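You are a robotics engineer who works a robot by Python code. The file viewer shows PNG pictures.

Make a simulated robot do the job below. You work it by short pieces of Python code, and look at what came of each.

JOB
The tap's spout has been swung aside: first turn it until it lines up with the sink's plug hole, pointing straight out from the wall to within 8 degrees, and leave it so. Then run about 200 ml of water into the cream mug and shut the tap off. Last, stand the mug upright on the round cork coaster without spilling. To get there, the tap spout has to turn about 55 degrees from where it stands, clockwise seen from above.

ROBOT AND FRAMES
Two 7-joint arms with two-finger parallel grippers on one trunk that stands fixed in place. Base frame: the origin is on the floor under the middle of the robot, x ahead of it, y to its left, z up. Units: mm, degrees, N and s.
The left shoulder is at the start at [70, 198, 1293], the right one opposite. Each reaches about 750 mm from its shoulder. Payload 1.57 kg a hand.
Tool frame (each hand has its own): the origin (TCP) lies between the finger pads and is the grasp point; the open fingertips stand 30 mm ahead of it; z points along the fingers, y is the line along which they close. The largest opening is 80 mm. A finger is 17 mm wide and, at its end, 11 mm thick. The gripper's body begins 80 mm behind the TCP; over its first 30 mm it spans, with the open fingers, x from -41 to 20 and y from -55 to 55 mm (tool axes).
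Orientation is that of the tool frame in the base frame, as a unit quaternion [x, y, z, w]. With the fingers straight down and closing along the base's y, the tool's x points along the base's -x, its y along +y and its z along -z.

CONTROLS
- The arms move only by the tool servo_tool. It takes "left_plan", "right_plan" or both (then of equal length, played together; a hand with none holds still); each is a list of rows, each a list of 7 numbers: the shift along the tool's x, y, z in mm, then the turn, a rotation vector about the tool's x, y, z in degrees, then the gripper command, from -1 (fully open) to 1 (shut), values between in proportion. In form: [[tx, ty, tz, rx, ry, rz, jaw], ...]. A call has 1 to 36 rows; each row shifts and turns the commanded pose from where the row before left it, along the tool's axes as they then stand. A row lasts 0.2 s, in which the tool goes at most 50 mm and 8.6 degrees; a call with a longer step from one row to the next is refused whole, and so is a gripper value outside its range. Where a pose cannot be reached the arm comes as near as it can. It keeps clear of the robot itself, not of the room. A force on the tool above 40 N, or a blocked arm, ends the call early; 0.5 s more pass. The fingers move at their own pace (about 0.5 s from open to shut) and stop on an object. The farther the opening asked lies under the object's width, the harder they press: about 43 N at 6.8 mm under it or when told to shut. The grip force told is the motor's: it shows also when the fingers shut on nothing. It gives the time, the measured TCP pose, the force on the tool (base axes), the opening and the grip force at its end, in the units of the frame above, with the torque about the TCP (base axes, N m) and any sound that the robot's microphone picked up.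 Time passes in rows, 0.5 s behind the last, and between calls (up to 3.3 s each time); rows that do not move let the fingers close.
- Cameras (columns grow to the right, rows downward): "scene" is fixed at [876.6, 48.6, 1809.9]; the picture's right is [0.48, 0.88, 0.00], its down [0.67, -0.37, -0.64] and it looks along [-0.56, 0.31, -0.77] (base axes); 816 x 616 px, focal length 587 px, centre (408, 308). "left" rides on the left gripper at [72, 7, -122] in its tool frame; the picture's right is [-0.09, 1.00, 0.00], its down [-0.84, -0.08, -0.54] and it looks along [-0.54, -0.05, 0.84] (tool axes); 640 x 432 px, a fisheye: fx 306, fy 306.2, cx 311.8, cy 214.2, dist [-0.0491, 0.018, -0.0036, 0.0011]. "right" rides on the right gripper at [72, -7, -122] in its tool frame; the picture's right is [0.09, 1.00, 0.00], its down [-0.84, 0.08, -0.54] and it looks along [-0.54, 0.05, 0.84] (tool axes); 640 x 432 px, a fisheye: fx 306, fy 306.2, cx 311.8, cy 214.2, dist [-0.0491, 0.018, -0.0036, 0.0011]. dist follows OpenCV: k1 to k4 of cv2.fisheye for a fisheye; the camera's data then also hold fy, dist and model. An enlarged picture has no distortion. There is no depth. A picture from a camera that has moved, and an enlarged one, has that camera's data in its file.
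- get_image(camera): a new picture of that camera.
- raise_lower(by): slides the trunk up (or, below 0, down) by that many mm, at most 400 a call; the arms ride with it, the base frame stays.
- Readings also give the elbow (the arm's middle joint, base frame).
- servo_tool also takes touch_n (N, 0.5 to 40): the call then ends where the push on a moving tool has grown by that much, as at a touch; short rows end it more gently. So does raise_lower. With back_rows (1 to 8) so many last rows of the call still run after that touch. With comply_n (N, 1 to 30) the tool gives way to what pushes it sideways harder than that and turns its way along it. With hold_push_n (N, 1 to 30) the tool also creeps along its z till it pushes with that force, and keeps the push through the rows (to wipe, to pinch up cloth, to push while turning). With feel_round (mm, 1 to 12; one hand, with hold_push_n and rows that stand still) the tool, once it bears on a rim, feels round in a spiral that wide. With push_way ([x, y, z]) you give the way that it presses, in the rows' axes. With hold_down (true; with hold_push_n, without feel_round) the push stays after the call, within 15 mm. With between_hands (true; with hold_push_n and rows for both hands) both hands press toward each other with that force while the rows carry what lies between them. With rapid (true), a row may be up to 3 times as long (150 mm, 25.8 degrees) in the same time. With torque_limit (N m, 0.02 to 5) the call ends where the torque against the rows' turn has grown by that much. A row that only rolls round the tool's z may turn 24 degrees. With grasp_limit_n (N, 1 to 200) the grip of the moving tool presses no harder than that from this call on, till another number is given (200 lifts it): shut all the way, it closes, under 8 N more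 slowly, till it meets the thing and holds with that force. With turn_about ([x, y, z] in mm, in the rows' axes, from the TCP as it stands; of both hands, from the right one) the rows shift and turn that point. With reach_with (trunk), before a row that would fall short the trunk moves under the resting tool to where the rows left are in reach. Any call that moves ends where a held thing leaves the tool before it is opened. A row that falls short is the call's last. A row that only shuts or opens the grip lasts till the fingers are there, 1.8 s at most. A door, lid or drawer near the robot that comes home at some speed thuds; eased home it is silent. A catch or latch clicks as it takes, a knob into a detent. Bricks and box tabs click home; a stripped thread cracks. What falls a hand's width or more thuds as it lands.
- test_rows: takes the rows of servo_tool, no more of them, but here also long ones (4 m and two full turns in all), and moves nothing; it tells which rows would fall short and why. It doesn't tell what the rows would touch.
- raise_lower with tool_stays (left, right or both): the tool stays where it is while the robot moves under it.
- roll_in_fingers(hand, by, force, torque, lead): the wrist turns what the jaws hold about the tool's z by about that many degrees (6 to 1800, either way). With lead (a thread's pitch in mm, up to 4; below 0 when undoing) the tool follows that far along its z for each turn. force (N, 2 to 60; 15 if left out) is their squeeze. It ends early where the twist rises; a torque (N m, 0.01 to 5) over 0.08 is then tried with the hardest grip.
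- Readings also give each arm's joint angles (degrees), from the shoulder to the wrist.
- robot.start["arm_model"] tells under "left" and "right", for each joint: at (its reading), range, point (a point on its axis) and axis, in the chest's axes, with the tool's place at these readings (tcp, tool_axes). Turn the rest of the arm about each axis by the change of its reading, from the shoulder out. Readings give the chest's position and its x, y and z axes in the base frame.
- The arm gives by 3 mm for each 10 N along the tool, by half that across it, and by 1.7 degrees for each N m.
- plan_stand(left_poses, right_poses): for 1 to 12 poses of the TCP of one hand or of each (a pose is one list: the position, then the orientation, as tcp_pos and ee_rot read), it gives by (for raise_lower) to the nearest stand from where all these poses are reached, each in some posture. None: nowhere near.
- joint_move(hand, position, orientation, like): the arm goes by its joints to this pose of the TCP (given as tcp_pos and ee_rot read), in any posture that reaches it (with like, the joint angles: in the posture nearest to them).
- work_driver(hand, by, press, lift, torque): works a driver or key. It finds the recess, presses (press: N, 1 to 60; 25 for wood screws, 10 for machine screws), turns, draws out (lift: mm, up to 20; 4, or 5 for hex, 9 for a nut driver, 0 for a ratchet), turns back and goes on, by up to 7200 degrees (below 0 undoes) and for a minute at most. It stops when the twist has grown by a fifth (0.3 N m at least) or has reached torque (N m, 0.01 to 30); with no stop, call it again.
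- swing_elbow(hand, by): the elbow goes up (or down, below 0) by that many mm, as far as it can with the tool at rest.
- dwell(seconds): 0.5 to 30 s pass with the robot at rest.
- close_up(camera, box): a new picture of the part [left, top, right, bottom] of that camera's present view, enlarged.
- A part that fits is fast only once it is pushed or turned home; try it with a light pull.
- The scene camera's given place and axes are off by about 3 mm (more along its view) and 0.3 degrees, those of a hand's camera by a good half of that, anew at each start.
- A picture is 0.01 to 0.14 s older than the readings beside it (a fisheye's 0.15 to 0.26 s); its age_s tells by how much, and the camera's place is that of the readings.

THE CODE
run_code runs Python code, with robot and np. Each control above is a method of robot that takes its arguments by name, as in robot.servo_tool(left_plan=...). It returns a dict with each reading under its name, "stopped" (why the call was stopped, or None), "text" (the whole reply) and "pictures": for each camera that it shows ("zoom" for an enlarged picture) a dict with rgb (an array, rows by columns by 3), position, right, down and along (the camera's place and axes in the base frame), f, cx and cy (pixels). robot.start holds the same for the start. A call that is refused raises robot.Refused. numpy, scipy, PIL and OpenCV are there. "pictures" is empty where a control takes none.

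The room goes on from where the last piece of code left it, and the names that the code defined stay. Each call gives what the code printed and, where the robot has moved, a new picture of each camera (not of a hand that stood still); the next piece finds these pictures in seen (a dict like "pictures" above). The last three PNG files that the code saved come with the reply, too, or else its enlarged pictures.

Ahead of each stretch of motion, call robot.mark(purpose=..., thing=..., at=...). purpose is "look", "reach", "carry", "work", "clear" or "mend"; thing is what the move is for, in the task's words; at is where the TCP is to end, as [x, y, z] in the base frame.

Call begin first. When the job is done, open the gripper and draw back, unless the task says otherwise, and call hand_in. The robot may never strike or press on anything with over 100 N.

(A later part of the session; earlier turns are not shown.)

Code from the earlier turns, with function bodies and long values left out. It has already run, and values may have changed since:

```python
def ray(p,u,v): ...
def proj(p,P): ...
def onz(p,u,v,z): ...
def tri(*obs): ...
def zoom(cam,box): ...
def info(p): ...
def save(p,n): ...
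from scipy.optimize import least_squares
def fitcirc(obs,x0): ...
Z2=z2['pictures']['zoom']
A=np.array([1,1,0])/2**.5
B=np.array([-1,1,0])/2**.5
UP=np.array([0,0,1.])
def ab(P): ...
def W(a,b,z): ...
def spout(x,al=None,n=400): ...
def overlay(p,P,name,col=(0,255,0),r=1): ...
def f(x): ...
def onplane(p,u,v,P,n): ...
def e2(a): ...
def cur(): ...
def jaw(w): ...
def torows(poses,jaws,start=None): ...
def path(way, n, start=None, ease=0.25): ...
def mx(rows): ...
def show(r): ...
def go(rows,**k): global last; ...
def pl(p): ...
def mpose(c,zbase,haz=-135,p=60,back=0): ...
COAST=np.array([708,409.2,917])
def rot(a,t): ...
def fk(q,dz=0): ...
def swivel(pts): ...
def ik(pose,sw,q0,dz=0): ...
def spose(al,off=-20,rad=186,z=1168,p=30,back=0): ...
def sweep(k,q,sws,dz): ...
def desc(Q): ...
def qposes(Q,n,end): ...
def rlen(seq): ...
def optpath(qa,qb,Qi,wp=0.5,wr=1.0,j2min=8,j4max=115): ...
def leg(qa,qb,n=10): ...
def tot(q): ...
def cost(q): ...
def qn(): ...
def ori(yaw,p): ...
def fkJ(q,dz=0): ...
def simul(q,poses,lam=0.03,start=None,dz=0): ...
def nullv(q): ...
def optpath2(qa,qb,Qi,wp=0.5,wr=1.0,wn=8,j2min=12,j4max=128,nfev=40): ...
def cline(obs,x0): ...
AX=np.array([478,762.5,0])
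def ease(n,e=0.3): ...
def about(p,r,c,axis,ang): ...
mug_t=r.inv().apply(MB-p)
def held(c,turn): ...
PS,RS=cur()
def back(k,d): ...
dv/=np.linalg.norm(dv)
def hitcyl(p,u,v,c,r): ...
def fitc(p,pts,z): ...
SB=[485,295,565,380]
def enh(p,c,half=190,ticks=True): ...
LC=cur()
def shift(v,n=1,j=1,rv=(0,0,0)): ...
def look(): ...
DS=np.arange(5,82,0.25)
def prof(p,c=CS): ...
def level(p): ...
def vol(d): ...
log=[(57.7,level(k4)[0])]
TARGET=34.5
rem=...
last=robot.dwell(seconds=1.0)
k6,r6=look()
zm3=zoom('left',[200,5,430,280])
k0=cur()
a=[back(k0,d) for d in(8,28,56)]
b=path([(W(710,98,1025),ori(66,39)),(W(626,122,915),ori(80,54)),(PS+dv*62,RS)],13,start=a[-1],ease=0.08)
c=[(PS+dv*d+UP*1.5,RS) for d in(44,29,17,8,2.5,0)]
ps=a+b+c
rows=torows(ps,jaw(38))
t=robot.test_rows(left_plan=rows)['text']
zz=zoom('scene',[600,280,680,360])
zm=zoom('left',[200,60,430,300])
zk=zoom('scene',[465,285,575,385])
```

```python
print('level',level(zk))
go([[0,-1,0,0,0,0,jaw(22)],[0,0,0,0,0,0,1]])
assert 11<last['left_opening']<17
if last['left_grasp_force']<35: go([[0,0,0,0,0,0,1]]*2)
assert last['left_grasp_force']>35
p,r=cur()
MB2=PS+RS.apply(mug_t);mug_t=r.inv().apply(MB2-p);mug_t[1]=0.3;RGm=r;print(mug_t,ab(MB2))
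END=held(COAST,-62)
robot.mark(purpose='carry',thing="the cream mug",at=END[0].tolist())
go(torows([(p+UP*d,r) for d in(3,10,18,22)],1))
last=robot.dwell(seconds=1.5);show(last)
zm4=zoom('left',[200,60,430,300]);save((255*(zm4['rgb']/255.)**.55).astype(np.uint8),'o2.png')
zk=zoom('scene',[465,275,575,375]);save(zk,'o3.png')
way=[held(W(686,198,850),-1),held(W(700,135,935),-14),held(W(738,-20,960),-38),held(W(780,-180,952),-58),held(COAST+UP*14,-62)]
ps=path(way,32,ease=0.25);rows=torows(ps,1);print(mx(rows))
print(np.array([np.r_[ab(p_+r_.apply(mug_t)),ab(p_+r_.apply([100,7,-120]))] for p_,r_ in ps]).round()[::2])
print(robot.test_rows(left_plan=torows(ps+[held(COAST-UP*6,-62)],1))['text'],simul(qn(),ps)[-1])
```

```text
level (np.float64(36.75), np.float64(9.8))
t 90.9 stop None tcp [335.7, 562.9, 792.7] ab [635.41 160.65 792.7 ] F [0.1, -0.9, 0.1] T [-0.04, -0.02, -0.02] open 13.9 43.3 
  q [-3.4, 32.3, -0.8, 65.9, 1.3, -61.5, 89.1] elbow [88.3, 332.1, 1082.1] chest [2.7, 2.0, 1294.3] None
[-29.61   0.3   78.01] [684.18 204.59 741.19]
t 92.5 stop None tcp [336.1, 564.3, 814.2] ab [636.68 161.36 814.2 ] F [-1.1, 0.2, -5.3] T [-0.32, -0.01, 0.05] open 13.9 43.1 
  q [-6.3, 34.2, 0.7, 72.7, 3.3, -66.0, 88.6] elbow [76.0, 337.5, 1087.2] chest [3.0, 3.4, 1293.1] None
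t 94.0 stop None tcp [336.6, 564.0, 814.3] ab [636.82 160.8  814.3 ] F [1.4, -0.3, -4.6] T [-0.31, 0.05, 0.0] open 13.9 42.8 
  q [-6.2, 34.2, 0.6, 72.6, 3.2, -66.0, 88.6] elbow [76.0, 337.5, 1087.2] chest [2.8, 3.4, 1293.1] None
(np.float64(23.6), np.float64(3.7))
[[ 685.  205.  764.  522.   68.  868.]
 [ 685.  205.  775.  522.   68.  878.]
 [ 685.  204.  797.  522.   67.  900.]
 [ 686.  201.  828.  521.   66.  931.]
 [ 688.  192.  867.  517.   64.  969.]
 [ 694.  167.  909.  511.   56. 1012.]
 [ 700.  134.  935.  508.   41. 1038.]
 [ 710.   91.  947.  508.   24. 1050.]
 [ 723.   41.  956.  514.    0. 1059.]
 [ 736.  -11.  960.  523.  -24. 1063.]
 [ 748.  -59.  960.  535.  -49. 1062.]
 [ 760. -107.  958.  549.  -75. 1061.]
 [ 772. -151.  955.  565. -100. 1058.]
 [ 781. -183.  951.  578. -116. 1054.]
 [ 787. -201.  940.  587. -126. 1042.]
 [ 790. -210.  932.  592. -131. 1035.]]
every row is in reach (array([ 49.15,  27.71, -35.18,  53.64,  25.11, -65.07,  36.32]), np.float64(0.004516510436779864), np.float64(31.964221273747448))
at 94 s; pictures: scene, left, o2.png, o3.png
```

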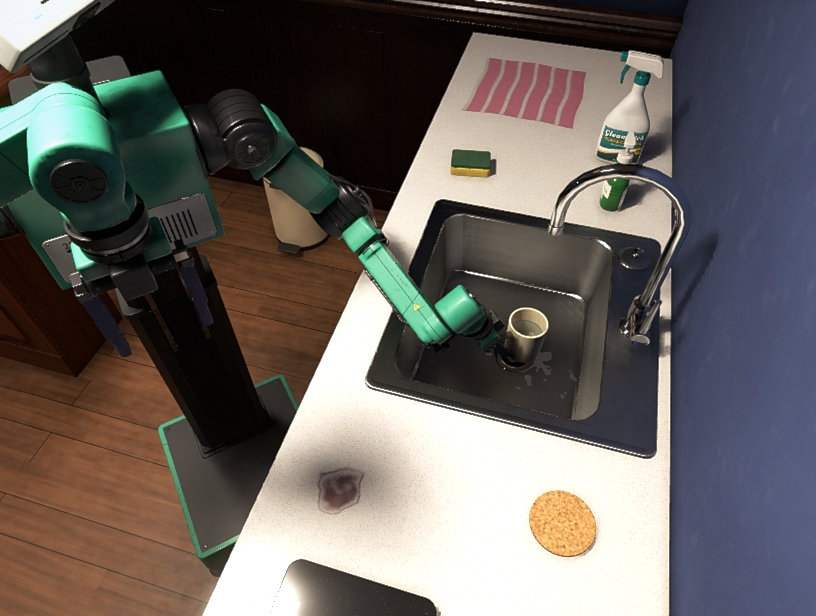

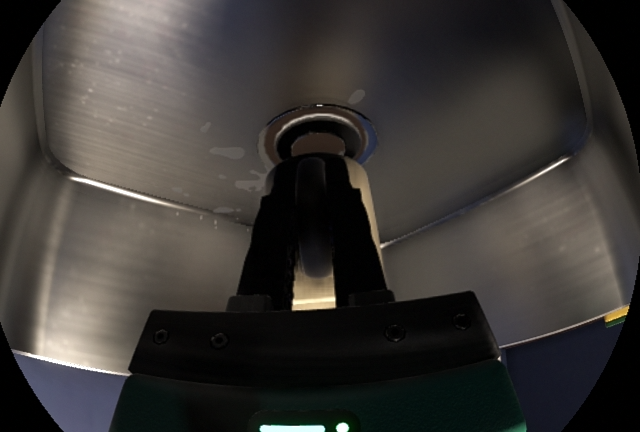

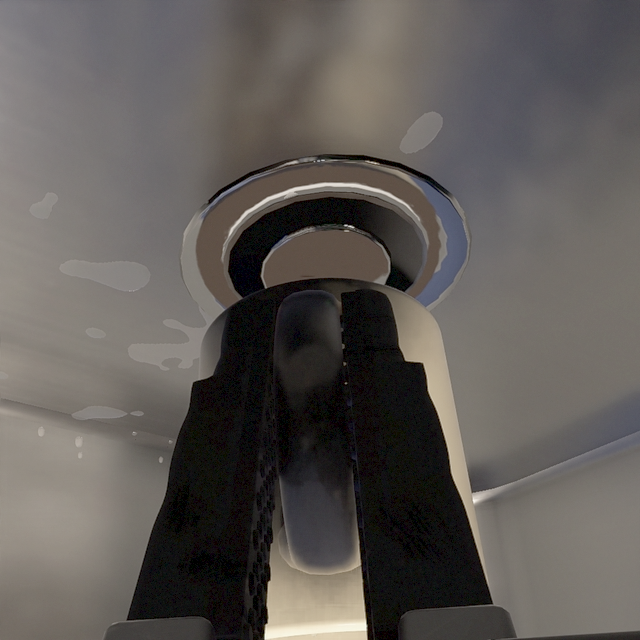

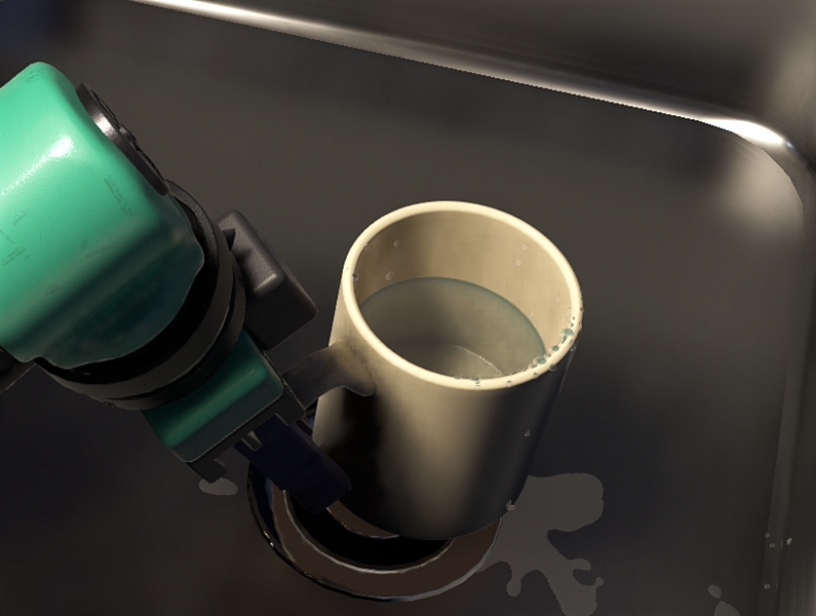

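```python
go(rows)
p,r=cur();print('mug base',p+r.apply(mug_t),COAST,'tilt',(r*RGm.inv()).apply(UP))
zk=zoom('scene',[500,430,650,570])
circ=lambda c,rr:np.array([c+e2(t)*rr for t in range(0,360,10)])
mb=p+r.apply(mug_t)
overlay(zk,np.vstack([circ(mb+UP*96,40),circ(COAST,50)]),'o1.png')
zm5=zoom('left',[200,60,430,300]);overlay(zm5,np.vstack([circ(mb,37),circ(COAST,50)]),'o2.png')
```

```text
t 100.7 stop None tcp [647.8, 378.9, 982.4] ab [ 725.99 -190.14  982.4 ] F [0.3, -0.8, -4.8] T [-0.12, 0.32, -0.01] open 13.9 43.2 
  q [47.6, 28.0, -34.1, 56.7, 23.5, -66.9, 37.4] elbow [253.8, 299.9, 1157.1] chest [5.6, 2.0, 1294.0] None
mug base [706.81 407.64 930.89] [708.  409.2 917. ] tilt [ 0.   -0.01  1.  ]
at 101 s; pictures: scene, left, o1.png, o2.png
```

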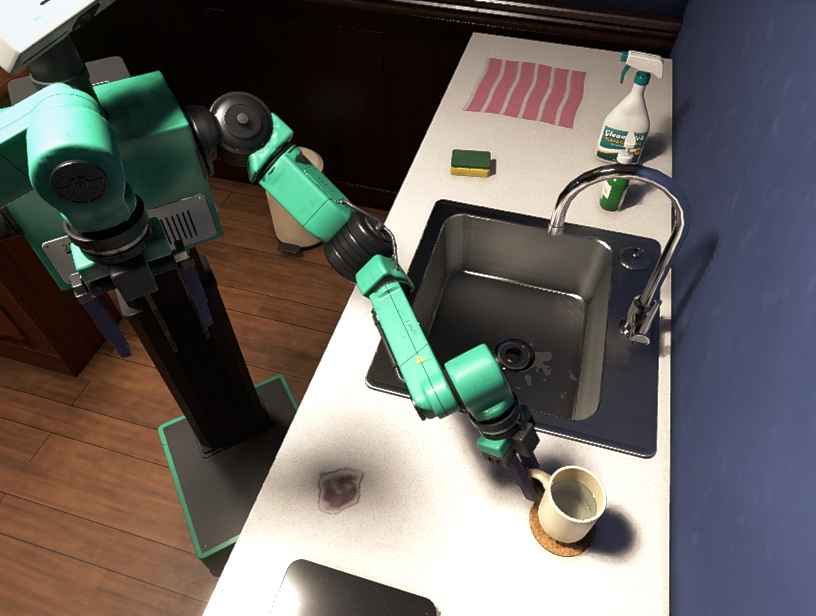

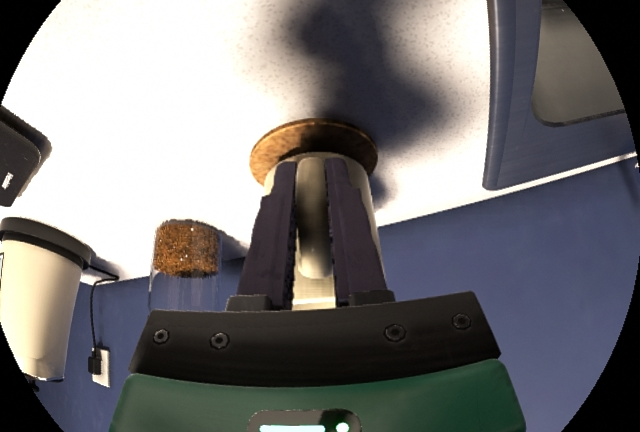

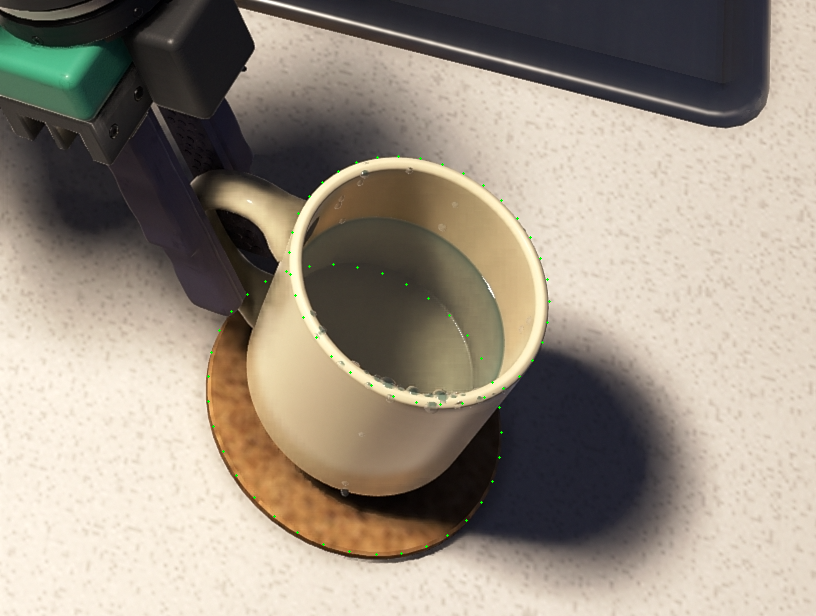

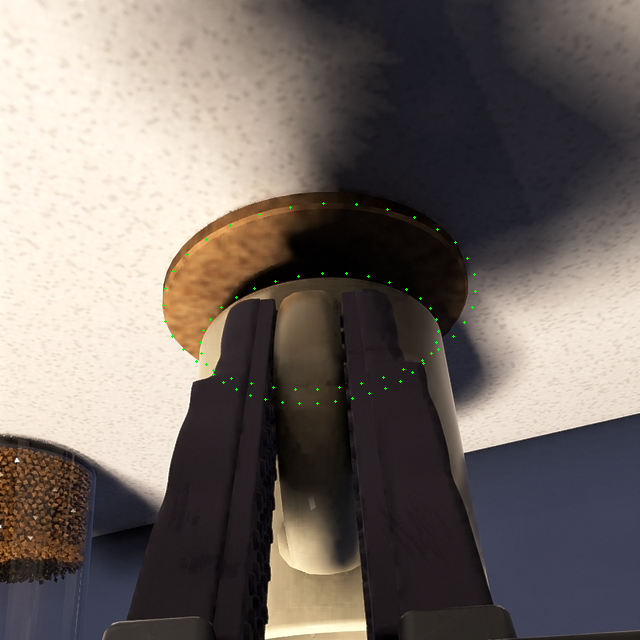

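```python
p,r=cur()
go(torows([(p-UP*d,r) for d in(4,8,11,13,14.5,16,17.5,19,20.5,22,23.5)],1),touch_n=5)
p,r=cur();print('mug base',p+r.apply(mug_t))
```

```text
t 103.0 stop stopped in row 9 (left hand): the force on the tool changed by as much as was asked; the commanded pose now lies on the row's line, as far along as the tool got tcp [648.1, 378.4, 969.7] ab [ 725.85 -190.71  969.7 ] F [0.5, 0.3, -1.9] T [-0.13, 0.15, 0.0] open 13.9 43.1 
  q [46.9, 27.3, -34.3, 54.5, 23.2, -63.7, 37.6] elbow [253.0, 301.0, 1155.2] chest [4.5, 0.9, 1293.0] None
mug base [707.62 406.8  918.59]
at 103 s; pictures: scene, left
```

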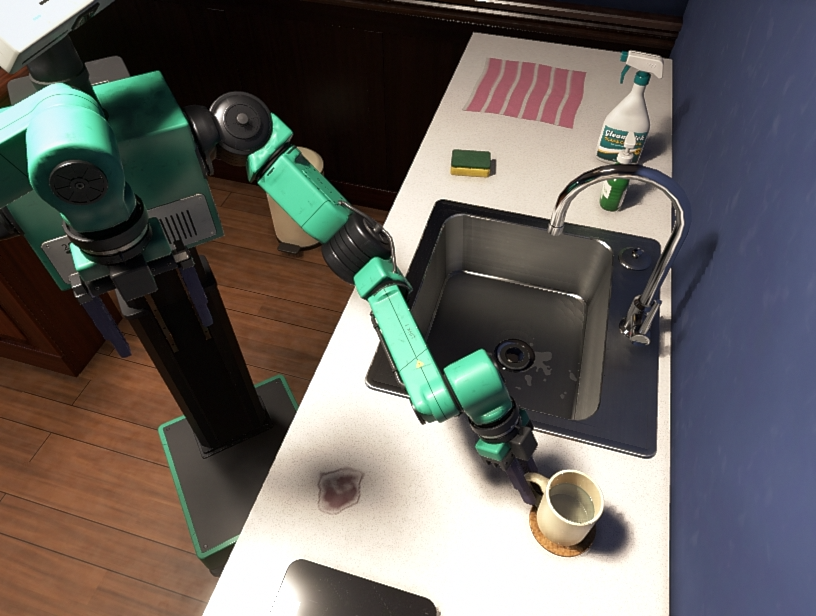

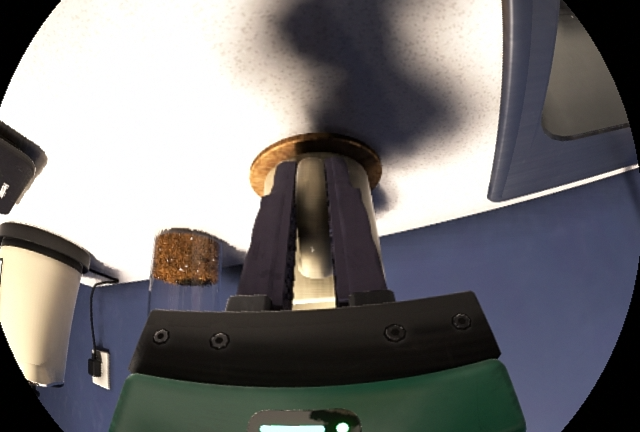

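```python
k0=cur();e_=(back(k0,95)[0]-e2(25)*55+UP*15,k0[1])
ps=path([back(k0,60),e_],9,ease=0.3)
rows=[[0,0,0,0,0,0,jaw(40)]]+torows(ps,-1);t=robot.test_rows(left_plan=rows)['text'];print(t,mx(rows));assert 'every' in t
robot.mark(purpose='clear',thing="the cream mug",at=e_[0].tolist())
go(rows)
zk=zoom('scene',[510,455,630,570]);save(zk,'o1.png')
zt=zoom('scene',[480,150,720,400]);overlay(zt,[W(687,201.3,z) for z in range(745,1125,20)],'o2.png')
```

```text
every row is in reach (np.float64(23.0), np.float64(0.0))
t 105.8 stop None tcp [553.6, 333.7, 1066.0] ab [ 627.42 -155.49 1066.  ] F [0.0, -0.5, 0.3] T [-0.02, 0.04, -0.02] open 79.9 0.1 
  q [28.4, 37.8, -21.8, 104.0, 22.7, -93.5, 46.9] elbow [190.3, 341.9, 1125.3] chest [3.4, 2.4, 1293.5] None
at 106 s; pictures: scene, left, o1.png, o2.png
```

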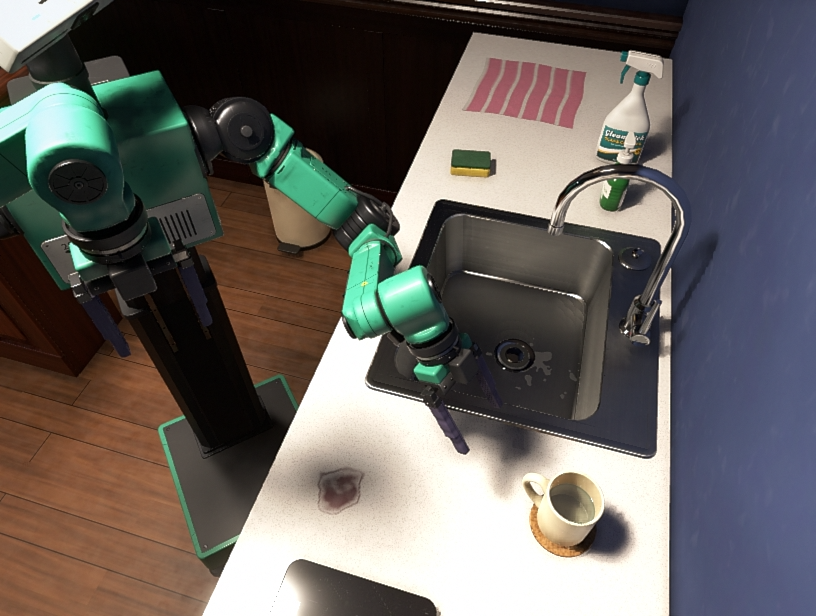

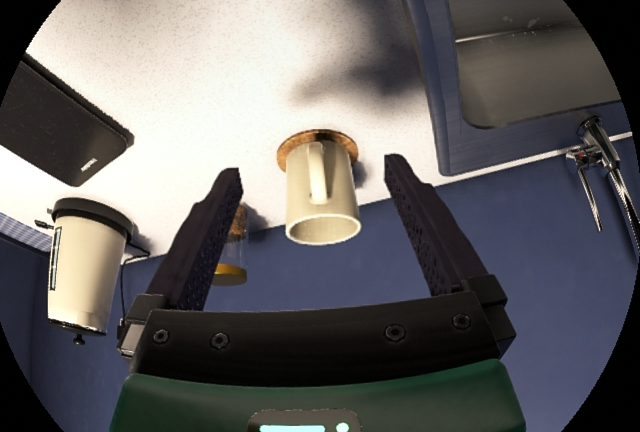

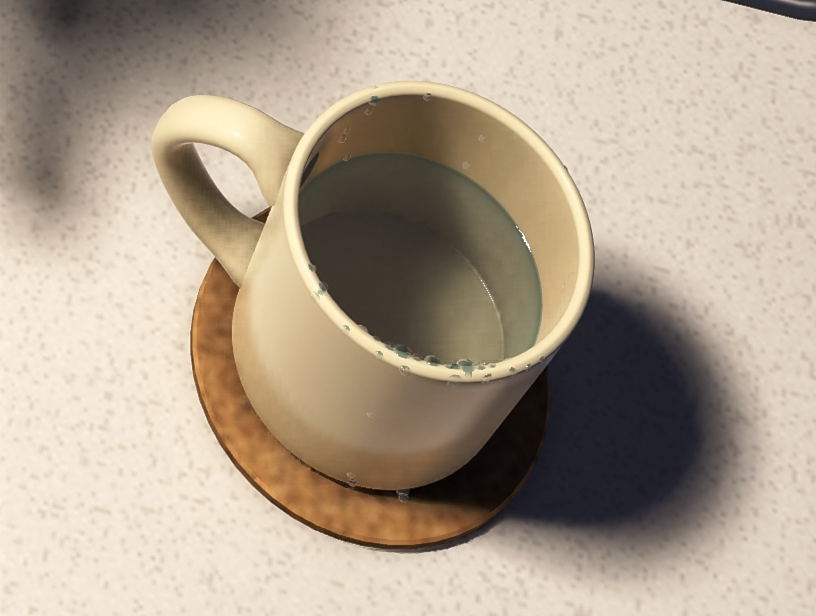

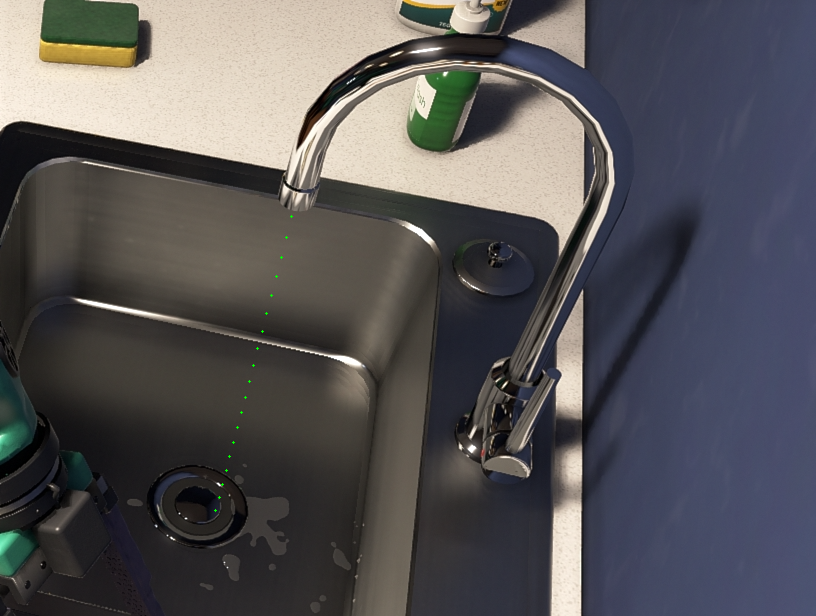

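```python
z=1013.
pts=[(412,82),(283,205),(594,260),(470,381),(540,135),(325,108)]
s=least_squares(lambda x:[np.hypot(*(onz(zk,u,v,z)[:2]-x[:2]))-x[2] for u,v in pts],[708,409,40]);c=np.r_[s.x[:2],z];print(s.x,'off coaster centre',np.linalg.norm(c[:2]-COAST[:2]))
ds=[]
for q in((390,153),(340,162),(450,168),(495,201),(530,252)):
    d=z-hitcyl(zk,*q,c,35.2)[2];ds.append(d)
print(np.round(ds,1),vol(np.mean(ds)))
x=onz(zt,297,198,1117.5);print(ab(x),np.degrees(np.arctan2(*(x-AX)[[1,0]])))
```

```text
[707.55 407.78  39.96] off coaster centre 1.4837464495400428
[36.  36.3 35.9 36.5 36.6] 191.59497237160636
[ 687.88  207.14 1117.5 ] -136.8071870727572
at 106 s; pictures: none, as the robot has not moved
```

Request:
hand_in()

```text
Handed in.
```

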